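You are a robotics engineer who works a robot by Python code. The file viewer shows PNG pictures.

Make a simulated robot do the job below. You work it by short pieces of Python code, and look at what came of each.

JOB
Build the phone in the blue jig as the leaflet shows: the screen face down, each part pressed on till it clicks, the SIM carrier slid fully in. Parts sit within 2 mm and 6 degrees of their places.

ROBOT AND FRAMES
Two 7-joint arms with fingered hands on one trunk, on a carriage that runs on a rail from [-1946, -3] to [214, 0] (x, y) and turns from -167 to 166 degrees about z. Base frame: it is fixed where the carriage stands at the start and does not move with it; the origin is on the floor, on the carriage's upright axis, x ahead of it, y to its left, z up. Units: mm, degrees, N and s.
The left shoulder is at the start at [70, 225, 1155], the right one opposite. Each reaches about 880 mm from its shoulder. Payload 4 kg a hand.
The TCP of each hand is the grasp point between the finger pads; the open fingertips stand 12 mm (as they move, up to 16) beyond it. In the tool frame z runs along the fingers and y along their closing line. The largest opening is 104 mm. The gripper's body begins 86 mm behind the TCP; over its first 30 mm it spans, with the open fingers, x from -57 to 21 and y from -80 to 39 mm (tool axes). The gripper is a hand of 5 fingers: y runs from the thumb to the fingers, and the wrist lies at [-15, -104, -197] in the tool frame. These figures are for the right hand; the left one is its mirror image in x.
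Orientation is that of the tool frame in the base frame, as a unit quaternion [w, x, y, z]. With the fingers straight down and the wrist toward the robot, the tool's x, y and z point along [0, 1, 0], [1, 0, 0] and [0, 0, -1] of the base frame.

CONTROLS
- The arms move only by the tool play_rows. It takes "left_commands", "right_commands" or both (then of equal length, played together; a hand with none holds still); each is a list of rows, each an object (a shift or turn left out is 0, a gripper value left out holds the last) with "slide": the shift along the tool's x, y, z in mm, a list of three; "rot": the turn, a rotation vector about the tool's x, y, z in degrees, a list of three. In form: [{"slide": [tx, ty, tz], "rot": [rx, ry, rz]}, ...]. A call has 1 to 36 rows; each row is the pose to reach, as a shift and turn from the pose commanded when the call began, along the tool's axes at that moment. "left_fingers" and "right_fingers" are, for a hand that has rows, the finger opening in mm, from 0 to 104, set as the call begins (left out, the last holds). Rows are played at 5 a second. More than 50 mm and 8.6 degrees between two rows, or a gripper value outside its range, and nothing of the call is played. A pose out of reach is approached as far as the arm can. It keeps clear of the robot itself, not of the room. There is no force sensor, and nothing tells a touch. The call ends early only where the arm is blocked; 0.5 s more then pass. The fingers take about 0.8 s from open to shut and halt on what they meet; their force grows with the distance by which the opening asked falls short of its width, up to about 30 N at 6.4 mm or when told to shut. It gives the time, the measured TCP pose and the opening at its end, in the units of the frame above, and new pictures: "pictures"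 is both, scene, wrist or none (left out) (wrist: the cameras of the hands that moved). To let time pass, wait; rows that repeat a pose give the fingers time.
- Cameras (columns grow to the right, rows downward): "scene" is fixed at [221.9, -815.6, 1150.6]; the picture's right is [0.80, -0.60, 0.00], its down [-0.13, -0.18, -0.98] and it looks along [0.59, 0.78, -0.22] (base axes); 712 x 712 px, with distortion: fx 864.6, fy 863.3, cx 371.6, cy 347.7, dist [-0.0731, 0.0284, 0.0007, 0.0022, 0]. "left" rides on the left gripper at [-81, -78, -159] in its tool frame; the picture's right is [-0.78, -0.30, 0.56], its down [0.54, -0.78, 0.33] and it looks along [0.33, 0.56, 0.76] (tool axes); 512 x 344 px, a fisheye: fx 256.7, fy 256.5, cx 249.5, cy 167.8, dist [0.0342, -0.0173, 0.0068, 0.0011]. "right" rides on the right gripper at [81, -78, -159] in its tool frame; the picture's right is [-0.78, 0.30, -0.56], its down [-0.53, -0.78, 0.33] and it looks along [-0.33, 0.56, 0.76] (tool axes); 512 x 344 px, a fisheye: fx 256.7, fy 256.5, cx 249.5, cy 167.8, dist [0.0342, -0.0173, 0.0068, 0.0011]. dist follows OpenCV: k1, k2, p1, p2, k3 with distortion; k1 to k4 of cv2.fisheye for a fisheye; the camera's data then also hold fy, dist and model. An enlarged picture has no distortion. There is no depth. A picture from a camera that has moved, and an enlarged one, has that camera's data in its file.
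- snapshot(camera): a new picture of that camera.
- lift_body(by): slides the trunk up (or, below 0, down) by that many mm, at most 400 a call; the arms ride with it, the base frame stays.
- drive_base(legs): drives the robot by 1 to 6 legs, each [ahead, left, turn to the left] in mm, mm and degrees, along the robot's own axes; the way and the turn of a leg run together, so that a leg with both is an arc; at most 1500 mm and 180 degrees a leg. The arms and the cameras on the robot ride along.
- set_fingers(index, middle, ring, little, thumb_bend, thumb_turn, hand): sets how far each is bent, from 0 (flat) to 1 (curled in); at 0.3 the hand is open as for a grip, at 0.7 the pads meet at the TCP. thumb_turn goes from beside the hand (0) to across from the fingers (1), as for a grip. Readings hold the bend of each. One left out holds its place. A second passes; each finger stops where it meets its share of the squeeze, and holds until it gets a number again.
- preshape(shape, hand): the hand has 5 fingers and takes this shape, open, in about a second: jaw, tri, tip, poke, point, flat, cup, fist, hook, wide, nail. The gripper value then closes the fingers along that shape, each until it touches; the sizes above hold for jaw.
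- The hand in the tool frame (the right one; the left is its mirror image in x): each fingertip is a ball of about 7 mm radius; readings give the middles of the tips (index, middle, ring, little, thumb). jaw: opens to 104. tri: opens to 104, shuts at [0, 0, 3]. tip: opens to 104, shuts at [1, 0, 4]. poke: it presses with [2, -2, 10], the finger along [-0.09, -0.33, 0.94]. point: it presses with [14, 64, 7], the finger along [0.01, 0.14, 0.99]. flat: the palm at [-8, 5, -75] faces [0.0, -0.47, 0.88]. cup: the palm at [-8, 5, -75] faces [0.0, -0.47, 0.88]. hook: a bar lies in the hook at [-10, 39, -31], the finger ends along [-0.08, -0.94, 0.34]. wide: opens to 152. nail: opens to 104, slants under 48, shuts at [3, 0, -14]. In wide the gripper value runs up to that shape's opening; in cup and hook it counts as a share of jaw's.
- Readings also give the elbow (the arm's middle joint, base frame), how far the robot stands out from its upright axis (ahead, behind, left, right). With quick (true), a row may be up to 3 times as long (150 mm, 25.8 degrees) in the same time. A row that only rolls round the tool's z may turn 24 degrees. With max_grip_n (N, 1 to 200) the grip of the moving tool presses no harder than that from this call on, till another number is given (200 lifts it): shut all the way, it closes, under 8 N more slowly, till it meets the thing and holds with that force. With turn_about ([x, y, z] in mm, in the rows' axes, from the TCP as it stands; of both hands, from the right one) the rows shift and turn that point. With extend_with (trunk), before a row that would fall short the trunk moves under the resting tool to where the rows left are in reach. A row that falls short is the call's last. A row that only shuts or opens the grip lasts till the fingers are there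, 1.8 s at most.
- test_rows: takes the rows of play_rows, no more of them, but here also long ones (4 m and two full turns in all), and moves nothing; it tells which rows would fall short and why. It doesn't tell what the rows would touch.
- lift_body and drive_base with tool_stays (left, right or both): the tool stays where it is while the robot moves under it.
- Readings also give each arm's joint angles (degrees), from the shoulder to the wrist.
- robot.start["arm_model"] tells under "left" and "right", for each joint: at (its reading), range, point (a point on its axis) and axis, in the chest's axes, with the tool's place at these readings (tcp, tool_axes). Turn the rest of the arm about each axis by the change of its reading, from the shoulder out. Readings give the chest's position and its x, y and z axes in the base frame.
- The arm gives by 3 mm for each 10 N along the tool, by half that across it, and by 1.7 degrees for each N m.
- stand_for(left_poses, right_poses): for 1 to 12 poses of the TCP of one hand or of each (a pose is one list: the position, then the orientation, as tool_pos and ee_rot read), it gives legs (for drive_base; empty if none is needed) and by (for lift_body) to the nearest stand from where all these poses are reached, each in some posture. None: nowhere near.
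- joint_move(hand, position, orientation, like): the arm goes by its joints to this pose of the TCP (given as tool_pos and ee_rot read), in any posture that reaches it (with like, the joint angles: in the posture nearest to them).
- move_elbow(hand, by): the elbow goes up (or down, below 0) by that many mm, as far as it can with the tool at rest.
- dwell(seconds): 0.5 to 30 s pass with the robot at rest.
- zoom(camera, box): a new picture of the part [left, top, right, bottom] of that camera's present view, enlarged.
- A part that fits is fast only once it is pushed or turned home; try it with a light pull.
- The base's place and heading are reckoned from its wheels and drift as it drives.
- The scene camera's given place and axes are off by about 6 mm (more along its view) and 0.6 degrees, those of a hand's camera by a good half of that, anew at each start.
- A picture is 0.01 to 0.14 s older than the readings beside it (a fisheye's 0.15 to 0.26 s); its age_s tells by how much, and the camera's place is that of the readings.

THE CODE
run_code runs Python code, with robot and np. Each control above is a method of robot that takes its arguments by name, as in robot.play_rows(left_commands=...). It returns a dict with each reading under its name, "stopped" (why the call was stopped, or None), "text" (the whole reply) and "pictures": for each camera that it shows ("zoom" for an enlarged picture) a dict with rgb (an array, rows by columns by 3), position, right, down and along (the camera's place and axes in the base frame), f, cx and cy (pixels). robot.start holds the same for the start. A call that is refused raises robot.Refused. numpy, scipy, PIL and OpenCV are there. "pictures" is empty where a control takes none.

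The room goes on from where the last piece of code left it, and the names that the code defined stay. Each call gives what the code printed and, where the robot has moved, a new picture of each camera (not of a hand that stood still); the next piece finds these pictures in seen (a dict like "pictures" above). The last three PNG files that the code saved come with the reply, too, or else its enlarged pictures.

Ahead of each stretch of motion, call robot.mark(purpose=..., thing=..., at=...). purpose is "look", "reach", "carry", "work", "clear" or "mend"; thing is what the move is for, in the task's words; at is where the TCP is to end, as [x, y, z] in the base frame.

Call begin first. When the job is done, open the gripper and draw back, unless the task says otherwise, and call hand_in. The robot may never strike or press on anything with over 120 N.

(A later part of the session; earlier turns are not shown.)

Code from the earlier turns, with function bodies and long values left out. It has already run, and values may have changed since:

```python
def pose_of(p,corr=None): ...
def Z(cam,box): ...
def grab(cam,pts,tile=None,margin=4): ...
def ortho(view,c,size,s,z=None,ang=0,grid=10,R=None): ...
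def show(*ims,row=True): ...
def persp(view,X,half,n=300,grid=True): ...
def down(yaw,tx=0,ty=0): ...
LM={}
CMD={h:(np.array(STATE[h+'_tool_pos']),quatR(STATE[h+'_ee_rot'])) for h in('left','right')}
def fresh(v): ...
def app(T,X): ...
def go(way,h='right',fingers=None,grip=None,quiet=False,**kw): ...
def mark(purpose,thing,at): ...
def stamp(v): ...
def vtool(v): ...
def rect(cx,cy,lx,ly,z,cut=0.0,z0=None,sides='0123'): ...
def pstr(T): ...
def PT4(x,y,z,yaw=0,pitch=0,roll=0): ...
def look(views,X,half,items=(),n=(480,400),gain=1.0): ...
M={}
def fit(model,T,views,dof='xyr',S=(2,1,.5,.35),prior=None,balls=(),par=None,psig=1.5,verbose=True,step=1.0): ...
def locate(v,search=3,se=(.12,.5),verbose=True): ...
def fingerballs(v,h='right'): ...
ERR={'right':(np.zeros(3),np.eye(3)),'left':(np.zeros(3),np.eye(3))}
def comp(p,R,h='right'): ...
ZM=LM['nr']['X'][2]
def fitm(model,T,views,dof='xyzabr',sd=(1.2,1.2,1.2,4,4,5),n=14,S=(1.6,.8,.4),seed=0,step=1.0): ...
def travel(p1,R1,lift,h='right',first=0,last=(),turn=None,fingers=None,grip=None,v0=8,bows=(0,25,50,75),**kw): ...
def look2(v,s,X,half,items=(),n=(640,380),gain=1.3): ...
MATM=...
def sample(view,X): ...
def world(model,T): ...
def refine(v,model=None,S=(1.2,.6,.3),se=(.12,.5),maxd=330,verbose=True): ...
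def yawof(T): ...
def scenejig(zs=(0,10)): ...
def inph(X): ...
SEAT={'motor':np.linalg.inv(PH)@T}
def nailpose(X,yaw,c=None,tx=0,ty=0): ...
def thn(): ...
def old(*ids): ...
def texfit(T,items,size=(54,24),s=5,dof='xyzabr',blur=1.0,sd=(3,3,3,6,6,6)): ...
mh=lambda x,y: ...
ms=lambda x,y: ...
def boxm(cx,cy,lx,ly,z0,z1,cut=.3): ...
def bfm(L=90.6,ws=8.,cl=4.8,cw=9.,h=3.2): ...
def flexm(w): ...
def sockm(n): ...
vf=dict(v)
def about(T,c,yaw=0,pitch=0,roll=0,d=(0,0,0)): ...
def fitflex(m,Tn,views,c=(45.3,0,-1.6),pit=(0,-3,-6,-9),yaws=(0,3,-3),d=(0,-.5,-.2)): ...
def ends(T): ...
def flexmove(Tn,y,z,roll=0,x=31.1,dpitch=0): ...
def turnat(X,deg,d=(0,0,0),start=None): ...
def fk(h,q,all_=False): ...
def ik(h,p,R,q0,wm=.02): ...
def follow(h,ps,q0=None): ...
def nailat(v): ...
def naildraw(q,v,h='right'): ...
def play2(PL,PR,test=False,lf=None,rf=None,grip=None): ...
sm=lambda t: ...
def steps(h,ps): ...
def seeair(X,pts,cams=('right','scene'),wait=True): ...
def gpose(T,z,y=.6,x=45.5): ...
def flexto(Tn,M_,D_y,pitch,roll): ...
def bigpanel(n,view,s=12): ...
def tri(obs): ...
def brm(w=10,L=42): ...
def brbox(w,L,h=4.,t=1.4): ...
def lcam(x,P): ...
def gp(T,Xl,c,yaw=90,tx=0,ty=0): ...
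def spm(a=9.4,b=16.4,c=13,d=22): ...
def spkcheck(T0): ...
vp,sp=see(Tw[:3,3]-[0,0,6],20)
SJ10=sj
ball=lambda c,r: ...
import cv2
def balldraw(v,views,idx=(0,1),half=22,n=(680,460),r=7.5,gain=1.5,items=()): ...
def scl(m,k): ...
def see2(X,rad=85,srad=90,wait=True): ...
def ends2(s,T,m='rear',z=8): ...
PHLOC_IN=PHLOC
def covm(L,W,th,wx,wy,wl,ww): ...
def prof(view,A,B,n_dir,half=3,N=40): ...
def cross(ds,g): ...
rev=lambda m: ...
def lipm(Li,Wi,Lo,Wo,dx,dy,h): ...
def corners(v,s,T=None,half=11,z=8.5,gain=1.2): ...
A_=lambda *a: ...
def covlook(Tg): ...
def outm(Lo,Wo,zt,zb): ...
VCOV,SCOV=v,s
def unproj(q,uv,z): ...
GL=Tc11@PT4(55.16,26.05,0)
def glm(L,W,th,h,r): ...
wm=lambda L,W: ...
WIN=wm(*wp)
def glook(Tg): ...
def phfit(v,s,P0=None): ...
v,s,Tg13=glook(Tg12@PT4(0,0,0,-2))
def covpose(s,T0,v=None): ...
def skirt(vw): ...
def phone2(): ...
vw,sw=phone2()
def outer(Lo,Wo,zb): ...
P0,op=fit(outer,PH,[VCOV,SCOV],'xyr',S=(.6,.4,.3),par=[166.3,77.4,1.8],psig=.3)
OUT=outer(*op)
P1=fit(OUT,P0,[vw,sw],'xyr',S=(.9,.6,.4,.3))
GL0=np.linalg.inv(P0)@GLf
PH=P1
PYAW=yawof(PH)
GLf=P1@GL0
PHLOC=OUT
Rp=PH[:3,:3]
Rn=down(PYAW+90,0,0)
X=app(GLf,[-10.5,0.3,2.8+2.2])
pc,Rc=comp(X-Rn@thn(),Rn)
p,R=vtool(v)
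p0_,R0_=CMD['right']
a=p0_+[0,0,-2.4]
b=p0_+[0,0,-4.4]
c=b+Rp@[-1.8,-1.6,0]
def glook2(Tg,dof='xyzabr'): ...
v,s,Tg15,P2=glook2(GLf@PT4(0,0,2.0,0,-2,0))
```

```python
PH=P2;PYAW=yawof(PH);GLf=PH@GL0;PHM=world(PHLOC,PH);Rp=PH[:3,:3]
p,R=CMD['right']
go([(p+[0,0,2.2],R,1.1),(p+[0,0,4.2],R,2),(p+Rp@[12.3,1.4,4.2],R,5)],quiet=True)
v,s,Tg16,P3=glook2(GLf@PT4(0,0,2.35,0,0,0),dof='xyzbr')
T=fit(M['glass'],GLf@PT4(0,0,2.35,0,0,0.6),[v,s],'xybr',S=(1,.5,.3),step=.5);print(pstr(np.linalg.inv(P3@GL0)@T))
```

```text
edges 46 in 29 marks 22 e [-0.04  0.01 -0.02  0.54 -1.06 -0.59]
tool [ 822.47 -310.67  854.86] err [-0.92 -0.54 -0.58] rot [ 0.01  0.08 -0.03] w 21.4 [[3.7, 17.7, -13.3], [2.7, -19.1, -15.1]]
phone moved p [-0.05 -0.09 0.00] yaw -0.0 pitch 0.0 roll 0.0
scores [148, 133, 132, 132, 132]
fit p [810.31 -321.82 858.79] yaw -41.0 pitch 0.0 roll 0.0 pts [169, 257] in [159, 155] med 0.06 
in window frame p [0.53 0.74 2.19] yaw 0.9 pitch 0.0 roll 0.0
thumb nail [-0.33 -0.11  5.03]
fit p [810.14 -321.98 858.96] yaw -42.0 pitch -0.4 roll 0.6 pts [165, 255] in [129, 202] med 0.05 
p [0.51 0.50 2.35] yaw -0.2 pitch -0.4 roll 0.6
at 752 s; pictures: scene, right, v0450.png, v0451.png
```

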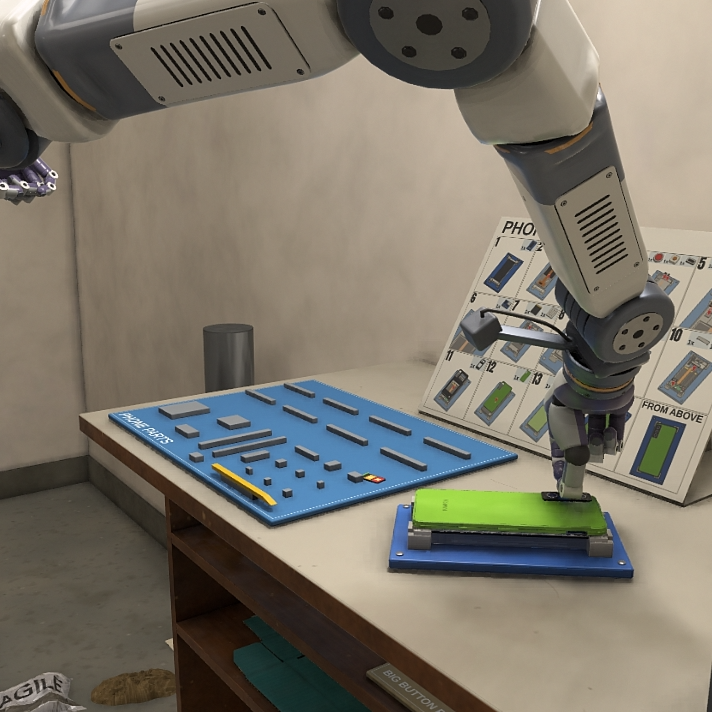

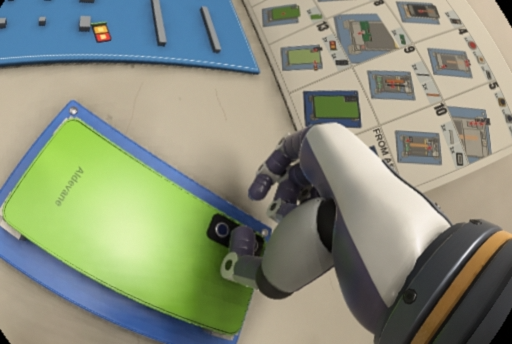

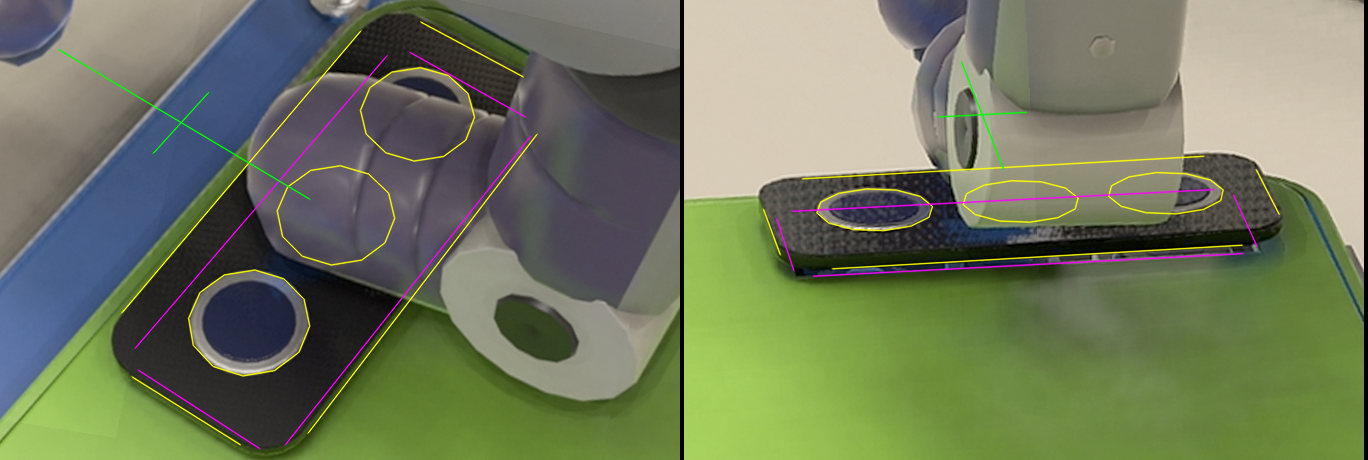

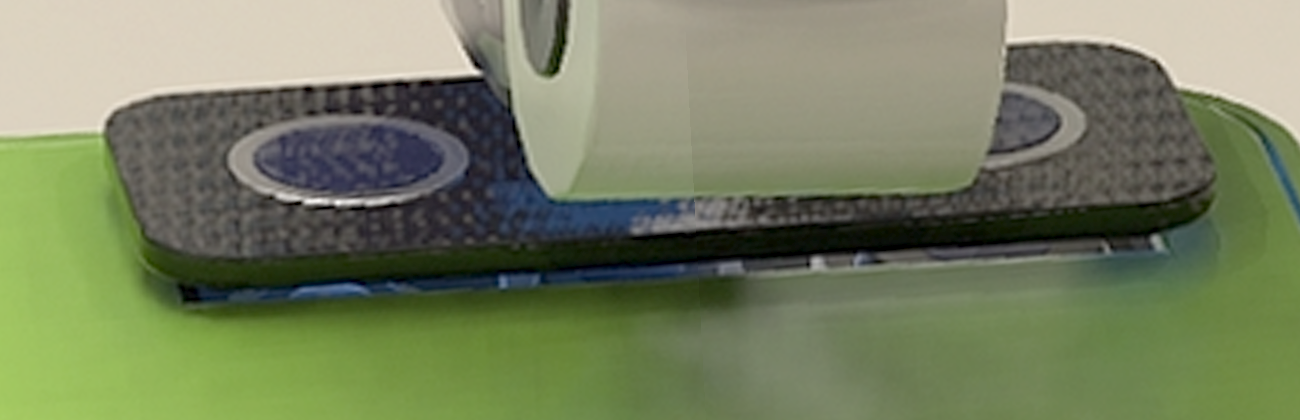

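```python
p0_,R0_=CMD['right']
a=p0_+Rp@[0.5,0.3,0]+[0,0,-2.3];c=p0_+Rp@[0.2,0.0,0]+[0,0,-2.3-6.5]
mark('work','camera glass',c)
go([(a,R0_,1.3),(c,R0_,1.3)],quiet=True)
v,s,Tg17,P3=glook2(GLf@PT4(0.2,0.2,1.3,0,0,0),dof='xyzabr')
```

```text
edges 47 in 31 marks 22 e [ 0.03 -0.    0.03 -0.43 -0.52 -0.9 ]
tool [ 822.18 -310.82  849.84] err [-1.36 -0.55  3.2 ] rot [-0.13  0.08 -0.11] w 21.5 [[3.7, 17.7, -13.3], [1.5, -19.9, -14.7]]
phone moved p [0.01 0.04 0.00] yaw 0.1 pitch 0.0 roll 0.0
scores [148, 143, 143, 143, 142]
fit p [810.23 -321.54 857.57] yaw -41.6 pitch -0.2 roll 0.3 pts [182, 227] in [159, 170] med 0.05 
in window frame p [0.25 0.68 0.97] yaw 0.2 pitch -0.2 roll 0.3
thumb nail [-0.51 -1.4   0.04]
at 754 s; pictures: scene, right, v0452.png, v0453.png
```

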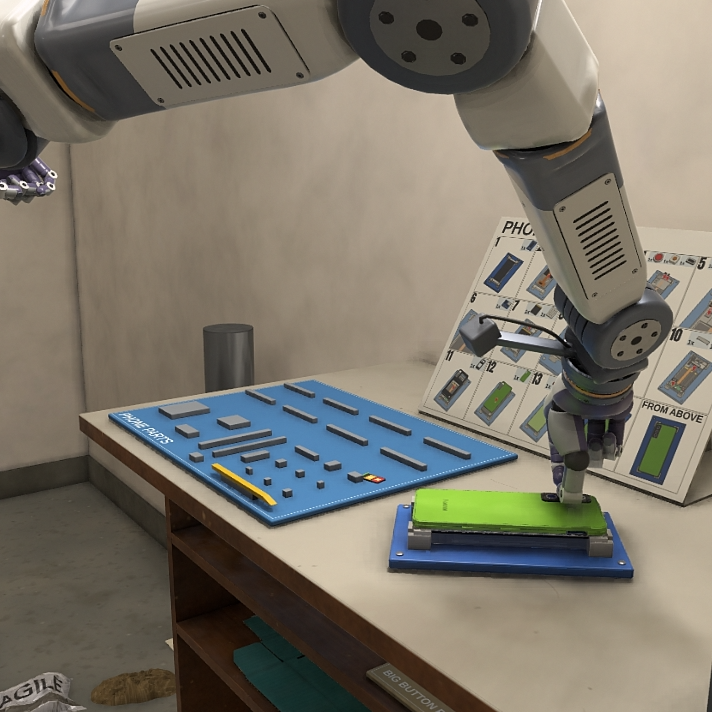

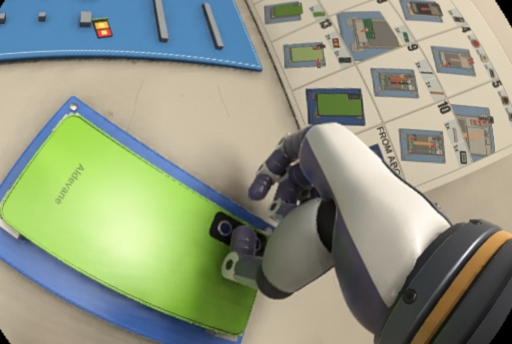

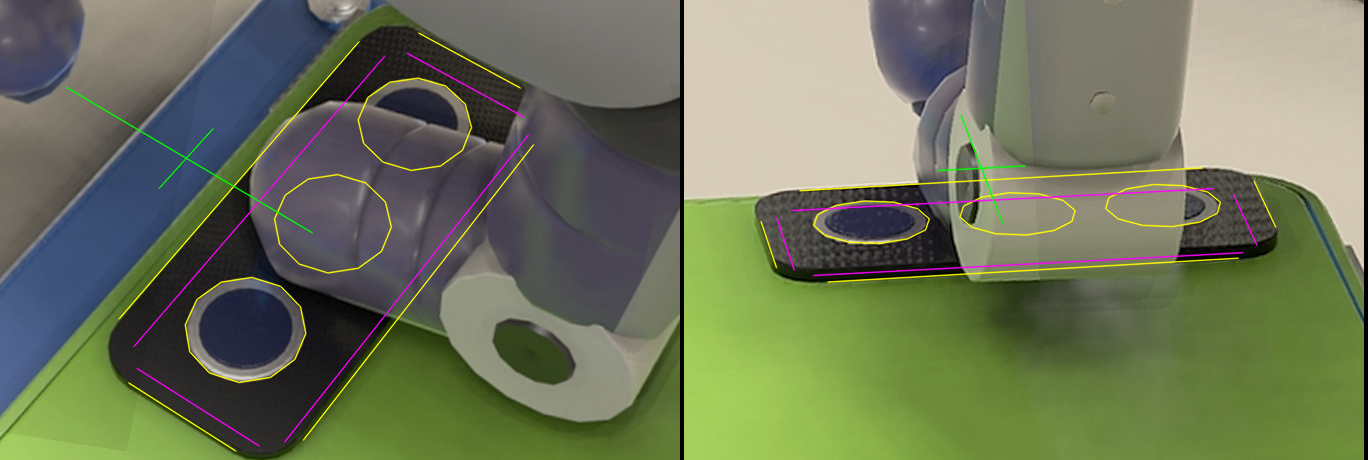

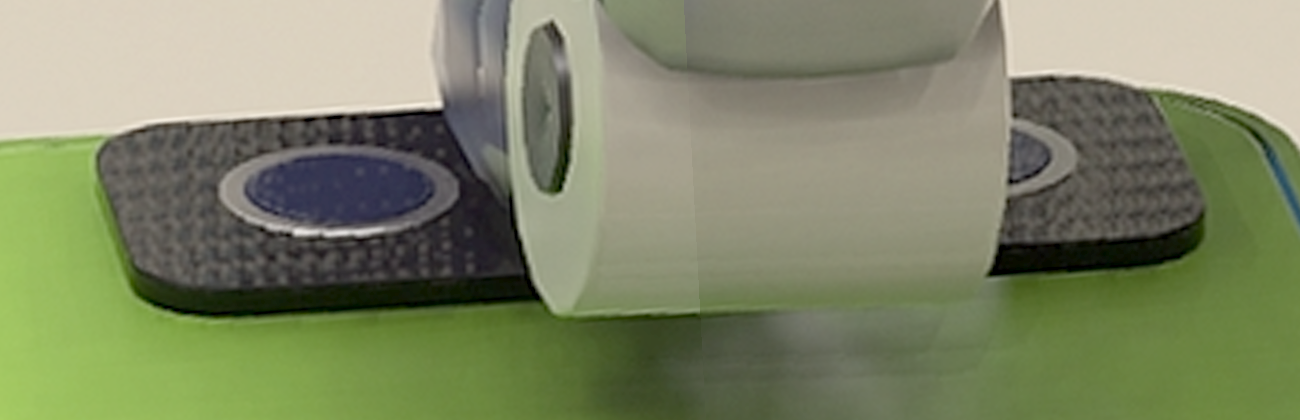

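```python
mark('clear','camera glass',p0_+[0,0,3])
go([(a+Rp@[-0.3,-0.3,0],R0_,2.5),(p0_+[0,0,3],R0_,3)],quiet=True)
v,s,Tg18,P3=glook2(GLf@PT4(0.2,0.5,1.1,0,0,0),dof='xyzabr')
```

```text
edges 46 in 31 marks 16 e [-0.08  0.04  0.07 -0.79 -0.96 -1.02]
tool [ 822.55 -311.23  857.42] err [-0.84 -1.1  -1.02] rot [-0.03  0.09 -0.04] w 21.7 [[3.7, 17.7, -13.3], [1.5, -19.9, -14.7]]
phone moved p [0.19 -0.28 0.00] yaw -0.1 pitch 0.0 roll 0.0
scores [176, 176, 176, 175, 175]
fit p [810.15 -321.85 857.58] yaw -40.1 pitch 0.5 roll 0.4 pts [199, 327] in [108, 277] med 0.06 
in window frame p [0.13 0.92 0.98] yaw 1.9 pitch 0.5 roll 0.4
thumb nail [-0.19 -0.96  7.6 ]
at 756 s; pictures: scene, right, v0454.png, v0455.png
```

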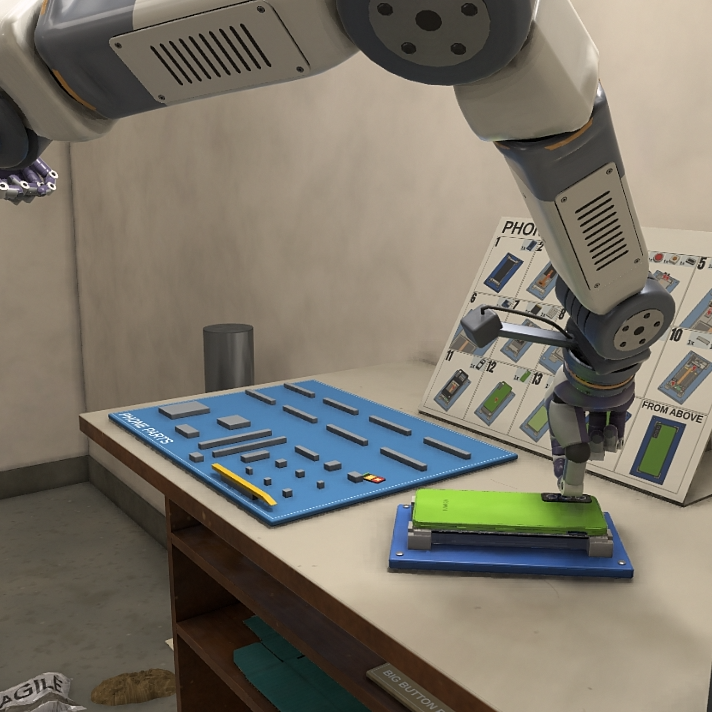

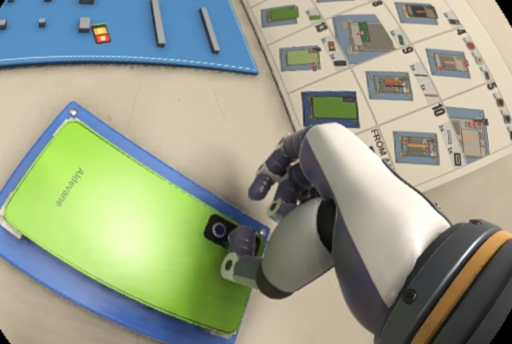

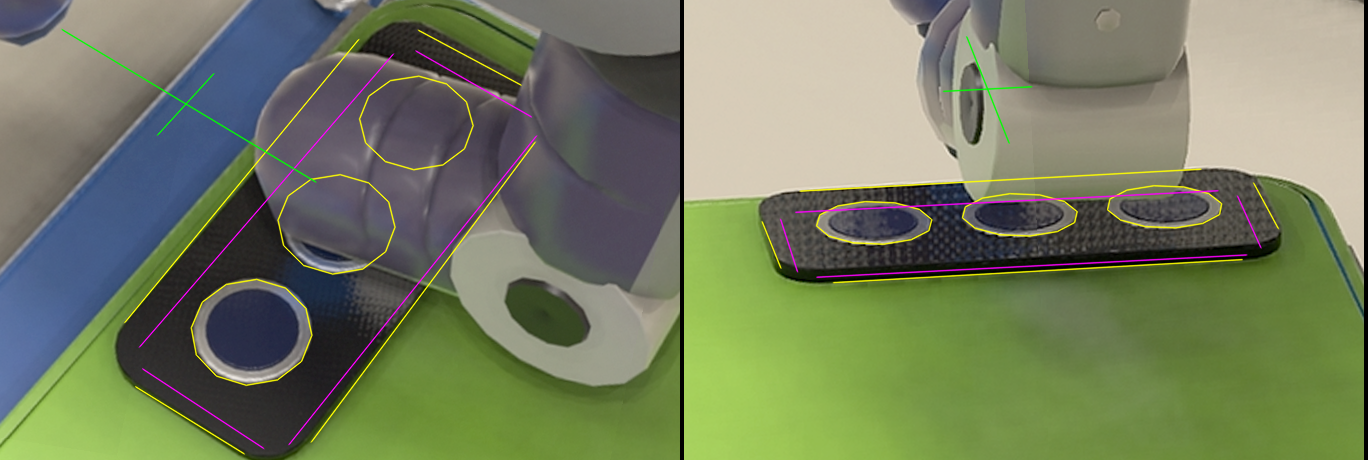

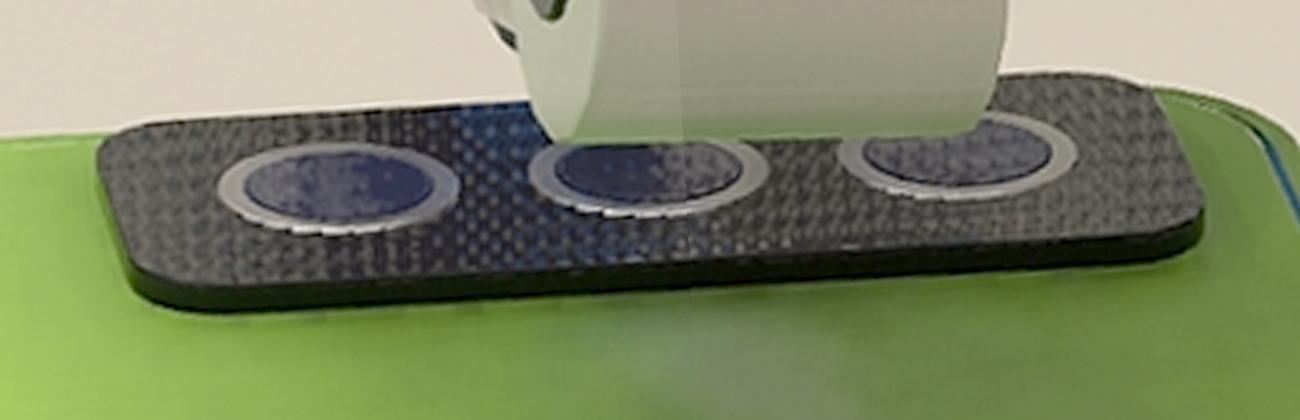

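```python
SEAT['glass']=np.linalg.inv(PH)@Tg18
pts=[[741+a,-116+b,828+c_] for a in(-24,22) for b in(-22,22) for c_ in(-1,8)]
vs_=stamp(grab('right',pts+[[835,-90,830]]));locate(vs_);refine(vs_,MATM,maxd=900)
ss_=fresh(grab('scene',pts))
vl=stamp(grab('left',pts+[[835,-90,830],[650,-60,830]]));locate(vl);refine(vl,MATM,maxd=900)
look([ss_],[741,-116,828.5],22,n=(1200,620),gain=1.4)
look([vs_,vl],[741,-116,828.5],22,n=(680,600),gain=1.4)
show(ortho(vs_,np.array([741,-116,829.0]),(44,44),15),ortho(ss_,np.array([741,-116,829.0]),(44,44),15))
```

```text
located by 3 med 0.05 max 0.05 e [-0.1  -0.02  0.1  -0.81 -0.9  -0.81]
edges 44 in 36 marks 3 e [-0.15 -0.03  0.14 -0.65 -0.6  -0.75]
located by 14 med 0.03 max 0.10 e [-0.02 -0.06 -0.04 -0.33  1.02 -0.29]
edges 776 in 473 marks 14 e [-0.06 -0.08  0.02 -0.67  0.57 -1.01]
at 756 s; pictures: v0456.png, v0457.png, v0458.png
```

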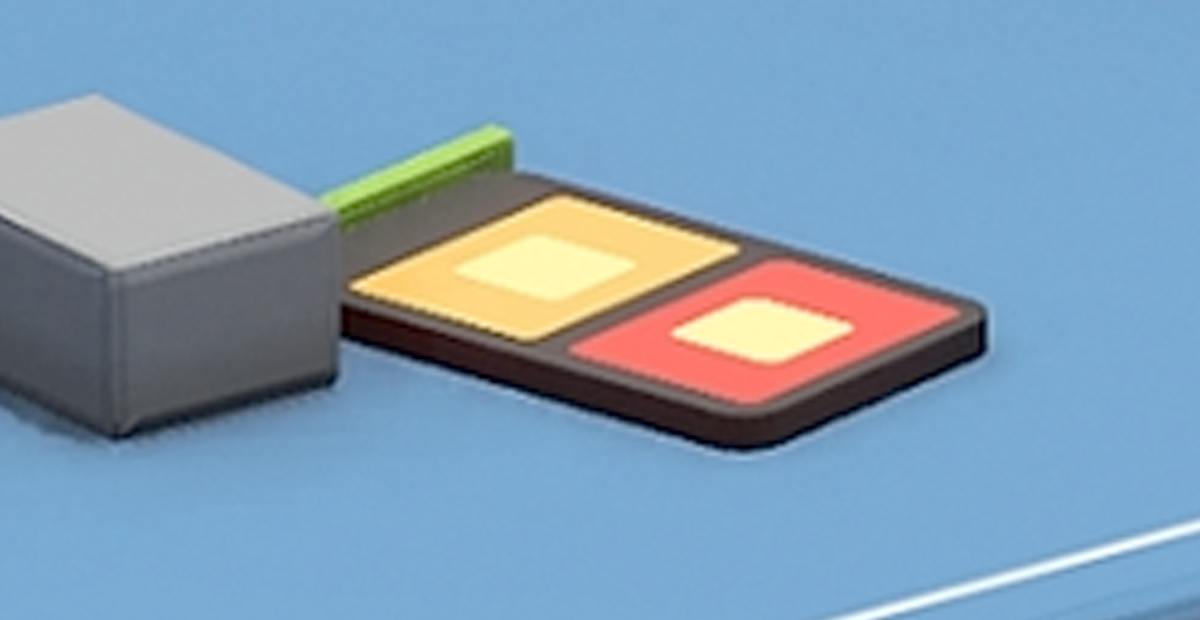

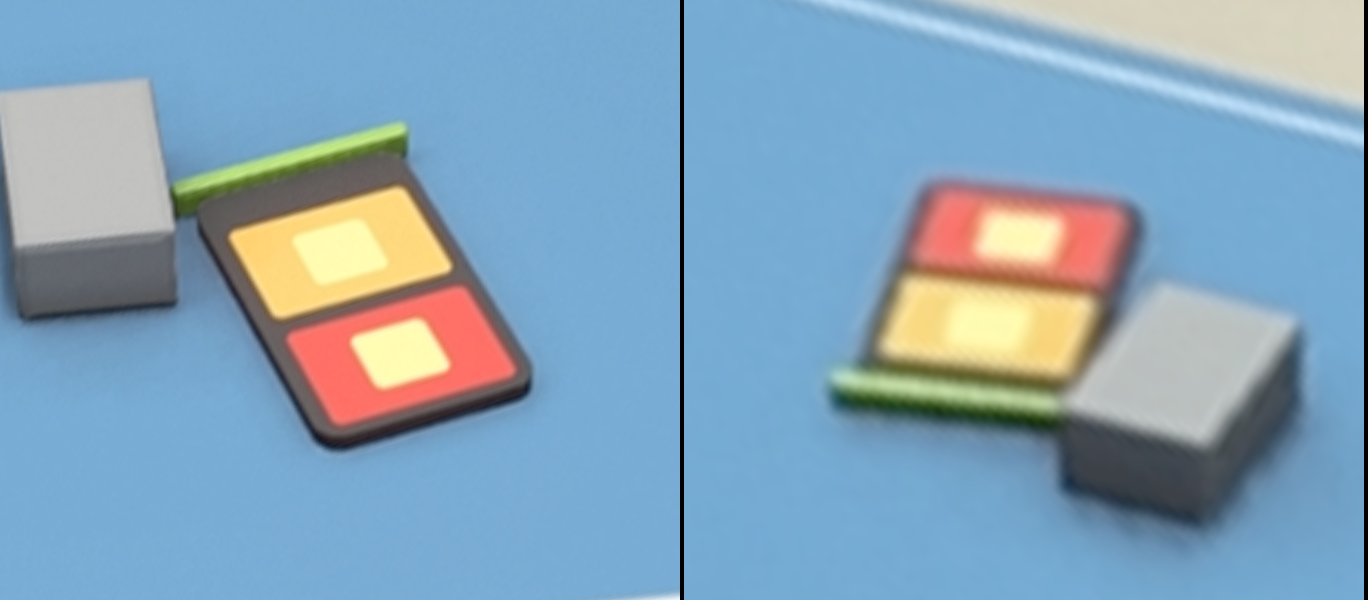

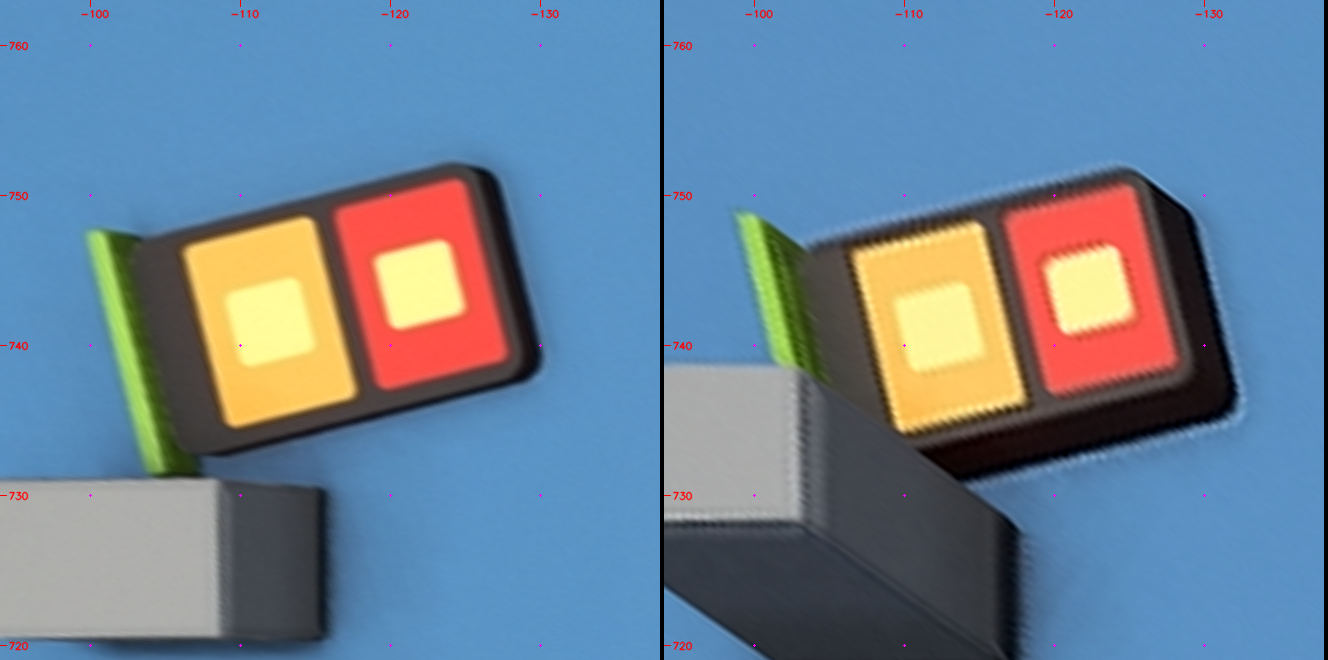

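```python
def simm(L,W,th,FW,FT,FH,c1,c2,cl,cw):
    # x along the way in, 0 at the inner side of the green face, z=0 on the tray's top
    m=[(A_(L,-W/2+2,0),A_(L,W/2-2,0),-th),(A_(L-2,W/2,0),A_(2,W/2,0),-th),(A_(2,-W/2,0),A_(L-2,-W/2,0),-th)]
    m+=[(A_(-FT,FW/2-.5,FH),A_(-FT,-FW/2+.5,FH),-th),(A_(0,-W/2+2,0.0),A_(0,W/2-2,0.0),None)]
    return m+rect(c1,0,cl,cw,0.02,cut=.7)+rect(c2,0,cl,cw,0.02,cut=.7)
Ts=PT4(739.4,-104.3,828.9,-76)
class _B: pass
stand_mask=[(np.array([727.,-110,833]),7.0),(np.array([727.,-103,833]),7.0)]
ss_['balls']=stand_mask;vl['balls']=stand_mask
Ts,sp_=fit(simm,Ts,[vs_,ss_],'xyzbr',S=(1,.6,.4,.3),par=[24.5,14.6,1.6,16.8,1.1,1.4,8.5,18.8,9,12.4],psig=.6,step=.35)
M['sim']=simm(*sp_);simpar=sp_
look([vs_,ss_],app(Ts,[11,0,0]),19,[(M['sim'],Ts)],n=(680,520),gain=1.4)
cands=[]
def addv(nm,x):
    if isinstance(x,dict) and x.get('cam')=='right' and 'tiles' in x:
        t=pose_of(x['raw'])[1];cands.append((nm,np.round(inph(t)).tolist(),x['state'].get('t')))
for k,x in list(globals().items()):
    addv(k,x)
    if isinstance(x,(list,tuple)):
        for i,y in enumerate(x[:12]): addv('%s[%d]'%(k,i),y)
    if isinstance(x,dict) and 'tiles' not in x:
        for kk,y in list(x.items())[:40]: addv('%s[%r]'%(k,kk),y)
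for c_ in cands: print(c_)
```

```text
fit p [739.36 -102.81 828.75] yaw -75.9 pitch 0.1 roll 0.0 pts [432, 371] in [431, 361] med 0.01 [24.87 14.87  1.49 16.8  -0.95  0.9   9.19 19.57  8.96 12.59]
("V0['right']", [-299.0, -133.0, 462.0], 0.0)
("V0['right2']", [-299.0, -133.0, 462.0], 0.0)
("q0['view']", [-190.0, 282.0, 130.0], 251.3)
('vr', [-215.0, 255.0, 149.0], 651.2)
("NAIL0['right']", [-296.0, -137.0, 465.0], 3.0)
("V1['right']", [-216.0, 158.0, 462.0], 5.9)
("V1['leaf']", [-216.0, 158.0, 463.0], 5.9)
('v0', [-142.0, -70.0, 155.0], 469.0)
('v1', [-501.0, 285.0, 160.0], 422.1)
('VIEWS[3]', [-299.0, -133.0, 462.0], 0.0)
('VIEWS[5]', [-216.0, 158.0, 462.0], 5.9)
('VIEWS[6]', [-413.0, 327.0, 318.0], 10.8)
('VIEWS[7]', [-422.0, 535.0, 163.0], 14.4)
('VIEWS[8]', [64.0, -222.0, 127.0], 29.4)
('VIEWS[10]', [-308.0, 351.0, 190.0], 70.0)
('VIEWS[11]', [-88.0, -77.0, 172.0], 93.0)
('v', [-23.0, -30.0, 166.0], 756.2)
("q1['view']", [-42.0, -71.0, 164.0], 585.6)
('x', [-308.0, 351.0, 190.0], 70.0)
('V2', [-413.0, 327.0, 318.0], 10.8)
('oth[2]', [-216.0, 158.0, 462.0], 5.9)
('V3', [-422.0, 535.0, 163.0], 14.4)
('V3b', [-423.0, 536.0, 162.0], 14.4)
('V4', [64.0, -222.0, 127.0], 29.4)
('BOARDV[0]', [63.0, -222.0, 116.0], 32.9)
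('VG', [-27.0, -278.0, 129.0], 61.6)
('v2', [-66.0, -28.0, 121.0], 569.7)
('VJ', [-27.0, -276.0, 131.0], 61.6)
('vj', [22.0, 146.0, 147.0], 483.9)
('VD', [-308.0, 351.0, 190.0], 70.0)
('vm[0]', [-216.0, 158.0, 462.0], 5.9)
('vm[3]', [-413.0, 327.0, 318.0], 10.8)
('VP[0]', [-70.0, 39.0, 211.0], 125.5)
('vr_', [-70.0, 38.0, 212.0], 125.5)
('vb', [-242.0, 231.0, 168.0], 133.1)
('VM', [-338.0, 246.0, 194.0], 141.0)
('vs_', [-23.0, -29.0, 166.0], 756.2)
('vq', [-137.0, 50.0, 189.0], 174.4)
('v_old', [-8.0, -75.0, 159.0], 185.9)
("qn['view']", [-8.0, -75.0, 159.0], 185.9)
('vp', [-19.0, -59.0, 155.0], 632.9)
('v0_', [-356.0, 244.0, 147.0], 282.3)
('VB[0]', [-88.0, -59.0, 134.0], 372.9)
('VS[0]', [-413.0, 327.0, 318.0], 10.8)
('VS[1]', [-338.0, 246.0, 194.0], 141.0)
('VS[2]', [-216.0, 158.0, 462.0], 5.9)
('VDAU[0]', [-450.0, 197.0, 164.0], 458.9)
('vo', [-142.0, -69.0, 156.0], 473.3)
('VO', [-142.0, -69.0, 156.0], 473.3)
('vf', [-89.0, -57.0, 163.0], 488.6)
('vk', [-91.0, -81.0, 163.0], 565.7)
("qh['view']", [-242.0, 275.0, 165.0], 646.6)
('vc', [-79.0, -71.0, 181.0], 684.2)
('vw', [-33.0, -45.0, 162.0], 744.2)
('va', [-94.0, 106.0, 161.0], 694.0)
('VCOV', [-81.0, -72.0, 181.0], 714.2)
('vz', [-81.0, -72.0, 180.0], 714.2)
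('vz2', [-81.0, -72.0, 181.0], 714.2)
('vg', [-81.0, -72.0, 182.0], 714.2)
at 756 s; pictures: v0459.png
```

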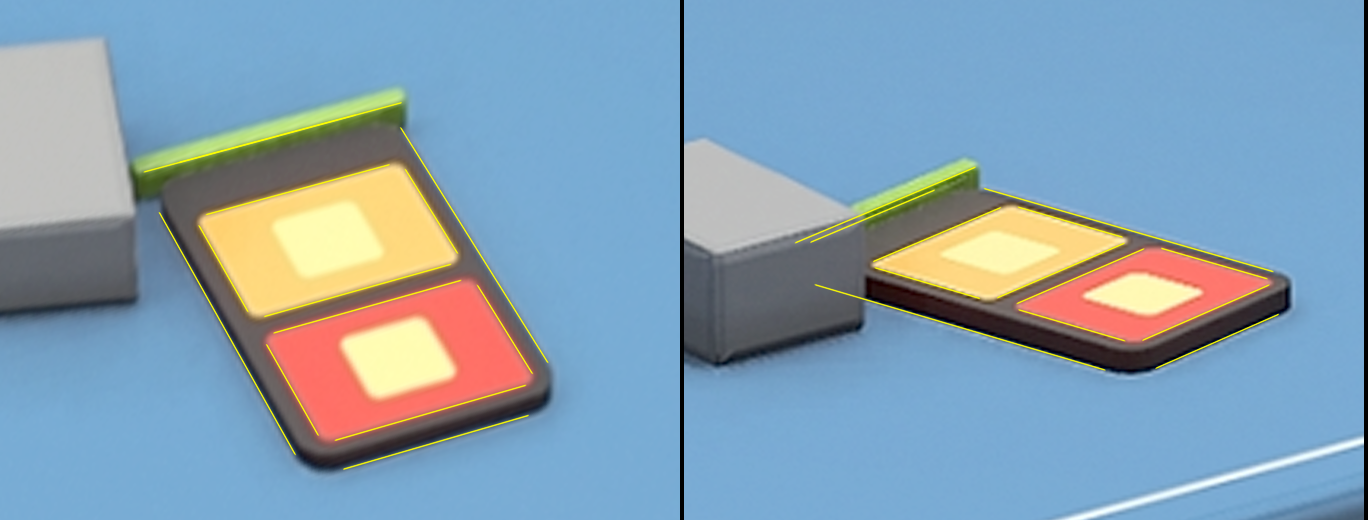

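```python
def simm(L,W,th,FT,FH,c1,c2):
    m=[(A_(L,-W/2+2,0),A_(L,W/2-2,0),-th),(A_(L-2,W/2,0),A_(2,W/2,0),-th),(A_(2,-W/2,0),A_(L-2,-W/2,0),-th)]
    m+=[(A_(-FT,8,FH),A_(-FT,-8,FH),None),(A_(0,-8,FH),A_(0,8,FH),None),(A_(0,-5.5,0.0),A_(0,5.5,0.0),None)]
    return m+rect(c1,0,8.96,12.59,0.02,cut=.7)+rect(c2,0,8.96,12.59,0.02,cut=.7)
Ts,sp_=fit(simm,Ts@PT4(1.2,0,0),[vs_,ss_],'xyzbr',S=(.5,.35,.25),par=[23.7,14.87,1.49,1.0,1.2,8.0,18.4],psig=.5,step=.35)
M['sim']=simm(*sp_);simpar=sp_
look([vs_,ss_],app(Ts,[2,0,0]),11,[(M['sim'],Ts)],n=(680,460),gain=1.4)
ims=[]
for nm in('vk','vf','vp','v2','vo','v_old'):
    x=globals()[nm];q=persp(x,app(PH,[57.5,-33,2]),15,(450,380));ims.append((255*(q['rgb']/255.)**.7).astype(np.uint8))
show(np.hstack(ims[:3]),np.hstack(ims[3:]),row=False)
```

```text
fit p [739.59 -103.73 828.75] yaw -75.9 pitch 0.1 roll 0.0 pts [472, 387] in [471, 387] med 0.01 [23.92 14.87  1.49  1.28  0.9   8.24 18.62]
at 756 s; pictures: v0460.png, v0461.png
```

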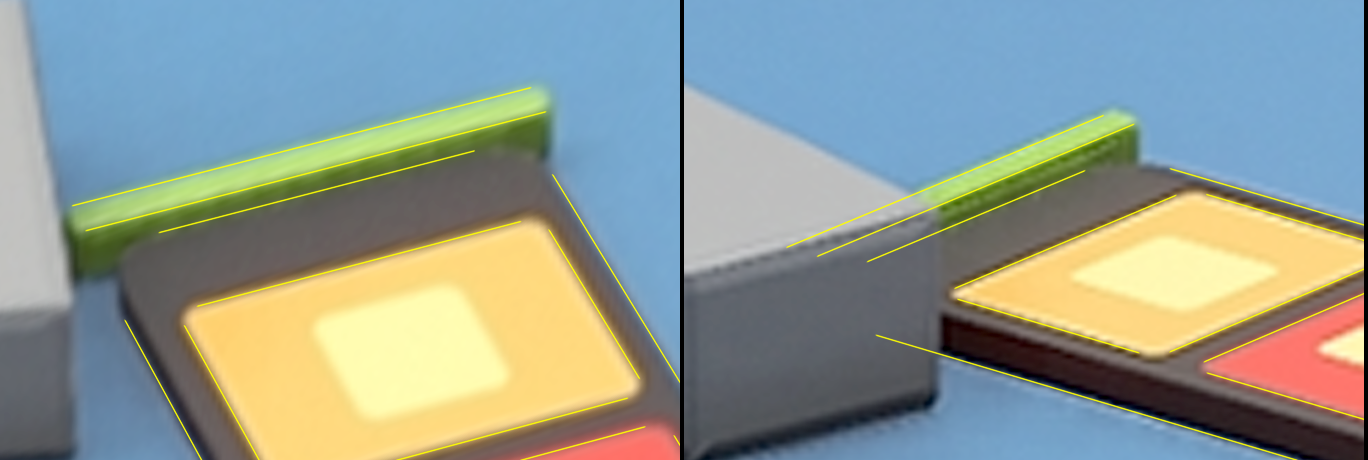

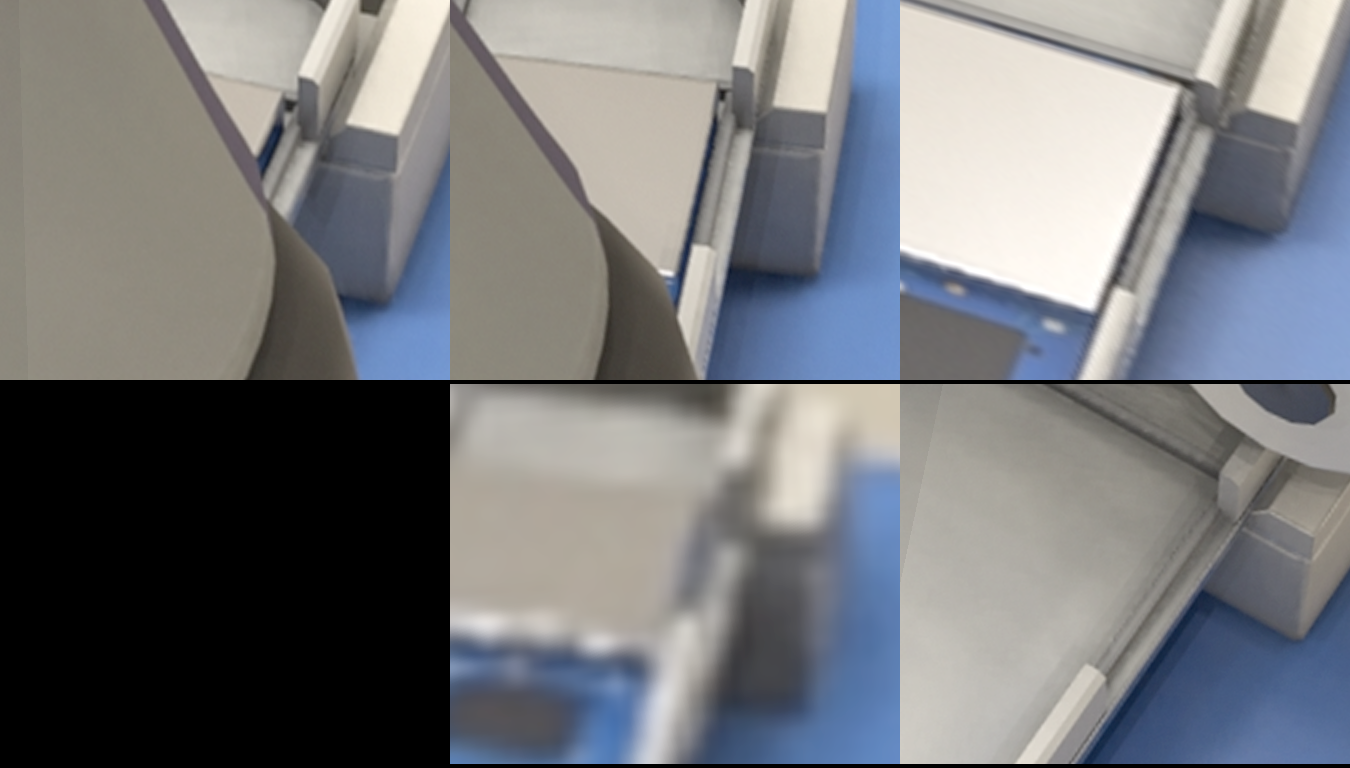

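```python
def phof(vw):
    return fit(PHLOC_IN[:7],PH,[vw],'xyr',S=(1.2,.6,.3),verbose=True)
Pv=phof(vp);Ps=phof(SJ10);Pf=phof(vf)
def strip(vw,P,mode,x0=52,x1=62,lo=-3,hi=7,k=40):
    xs=np.linspace(x0,x1,200);t=np.linspace(hi,lo,int((hi-lo)*k))
    if mode=='z': G=np.stack([xs[None,:]+0*t[:,None],-35.3+0*xs[None,:]+0*t[:,None],t[:,None]+0*xs[None,:]],-1)
    else: G=np.stack([xs[None,:]+0*t[:,None],t[:,None]+0*xs[None,:],1.5+0*xs[None,:]+0*t[:,None]],-1)
    I=sample(vw,app(P,G)).astype(float);m=I.mean(1,keepdims=True).repeat(90,1);im=np.hstack([I,m]);im=(255*(im/255)**.6).astype(np.uint8).copy()
    for val in np.arange(np.ceil(lo),hi+.01,1):
        r=int((hi-val)*k);cv2.line(im,(270,r),(290,r),(255,0,0),1);cv2.putText(im,'%g'%val,(235,min(max(r+4,10),im.shape[0]-2)),0,.4,(255,0,0),1)
    c=app(np.linalg.inv(P),pose_of(vw['raw'])[1]);print('cam',c,'slope',(c[2]-1.5)/(c[1]+35.3));return im
show(strip(SJ10,Ps,'z',k=55),strip(vp,Pv,'y',lo=-40,hi=-30,k=55),strip(vf,Pf,'y',x0=56,x1=64,lo=-40,hi=-30,k=55),strip(s,PH,'z',k=55))
# along x
xs=np.linspace(44,72,1400);t=np.linspace(7,-3,500)
G=np.stack([xs[None,:]+0*t[:,None],-35.3+0*xs[None,:]+0*t[:,None],t[:,None]+0*xs[None,:]],-1)
im=(255*(sample(SJ10,app(Ps,G))/255)**.6).astype(np.uint8).copy()
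for x in range(44,73,2): cv2.line(im,(int((x-44)*50),0),(int((x-44)*50),12),(255,0,0),1);cv2.putText(im,str(x),(int((x-44)*50)-8,26),0,.45,(255,0,0),1)
for z in range(-2,7): cv2.line(im,(0,int((7-z)*50)),(12,int((7-z)*50)),(255,0,0),1);cv2.putText(im,str(z),(14,int((7-z)*50)+4),0,.45,(255,0,0),1)
show(im)
```

```text
fit p [751.10 -304.59 848.27] yaw -42.1 pitch 0.0 roll 0.0 pts [270] in [140] med 0.12 
fit p [751.56 -304.23 848.27] yaw -42.0 pitch 0.0 roll 0.0 pts [637] in [585] med 0.05 
fit p [751.05 -304.68 848.27] yaw -42.0 pitch 0.0 roll 0.0 pts [341] in [257] med 0.03 
cam [ -52.08 -732.96  307.16] slope -0.4381284596873357
cam [-18.37 -59.19 154.72] slope -6.413325123008627
cam [-88.67 -57.16 163.  ] slope -7.388595199464696
cam [ -51.92 -732.39  307.16] slope -0.43848949006990806
at 756 s; pictures: v0462.png, v0463.png
```

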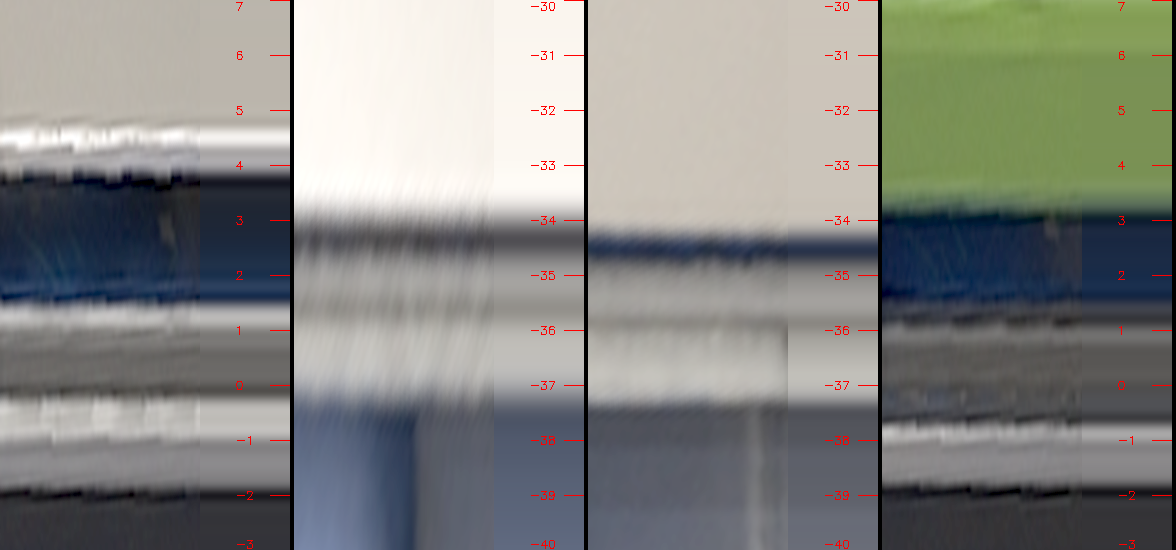

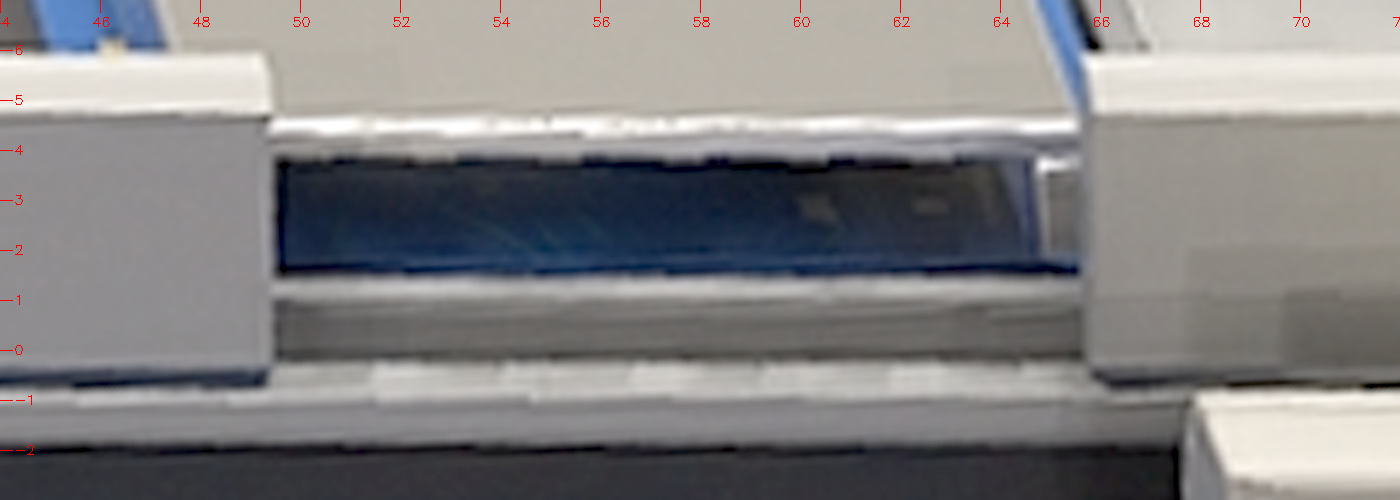

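```python
LM['sim']['gone']=True
hy=yawof(Ts)+90
X=app(Ts,[17.6,0,0]);X[2]=ZM+3.0
pw,Rg=nailpose(X,hy,tx=-2)
ERR['right']=(np.array([-0.5,0.0,-0.7]),np.eye(3))
pc,Rc=comp(pw,Rg)
mark('reach','SIM carrier',pw+[0,0,-3])
travel(pc+[0,0,18],Rc,880,first=6,v0=6,last=[(pc+[0,0,5],Rc,7),(pc,Rc,2.5)],fingers=17)
v,s=see2(app(Ts,[12,0,0]),rad=30,srad=30)
T=fit(M['sim'],Ts,[v,s],'xyzr',S=(1,.5,.3),step=.35);Ts1=T
print('nail',app(np.linalg.inv(T),nailat(v)),nailat(v)[2]-ZM)
look2(v,s,app(T,[12,0,0]),30,[(M['sim'],T)],n=(680,460))
```

```text
t 759.5 right at [ 746.1 -123.2  824.7] err [0.23 0.11 0.35] rot err [ 0.08  0.05 -0.15] w 17.2 tips [3.7, 16.1, -13.9] [2.1, -17.5, -14.7]
edges 592 in 537 marks 19 e [ 0.   -0.09  0.03 -0.74 -0.23  0.05]
tool [ 745.21 -123.3   823.97] err [-0.67  0.01 -0.38] rot [ 0.04 -0.1  -0.02] w 17.2 [[3.7, 16.1, -13.9], [2.1, -17.5, -14.7]]
fit p [739.62 -104.01 828.82] yaw -76.0 pitch 0.1 roll -0.0 pts [396, 162] in [366, 162] med 0.02 
nail [17.27 -0.09  1.87] 3.321476726247056
at 760 s; pictures: scene, right, v0464.png
```

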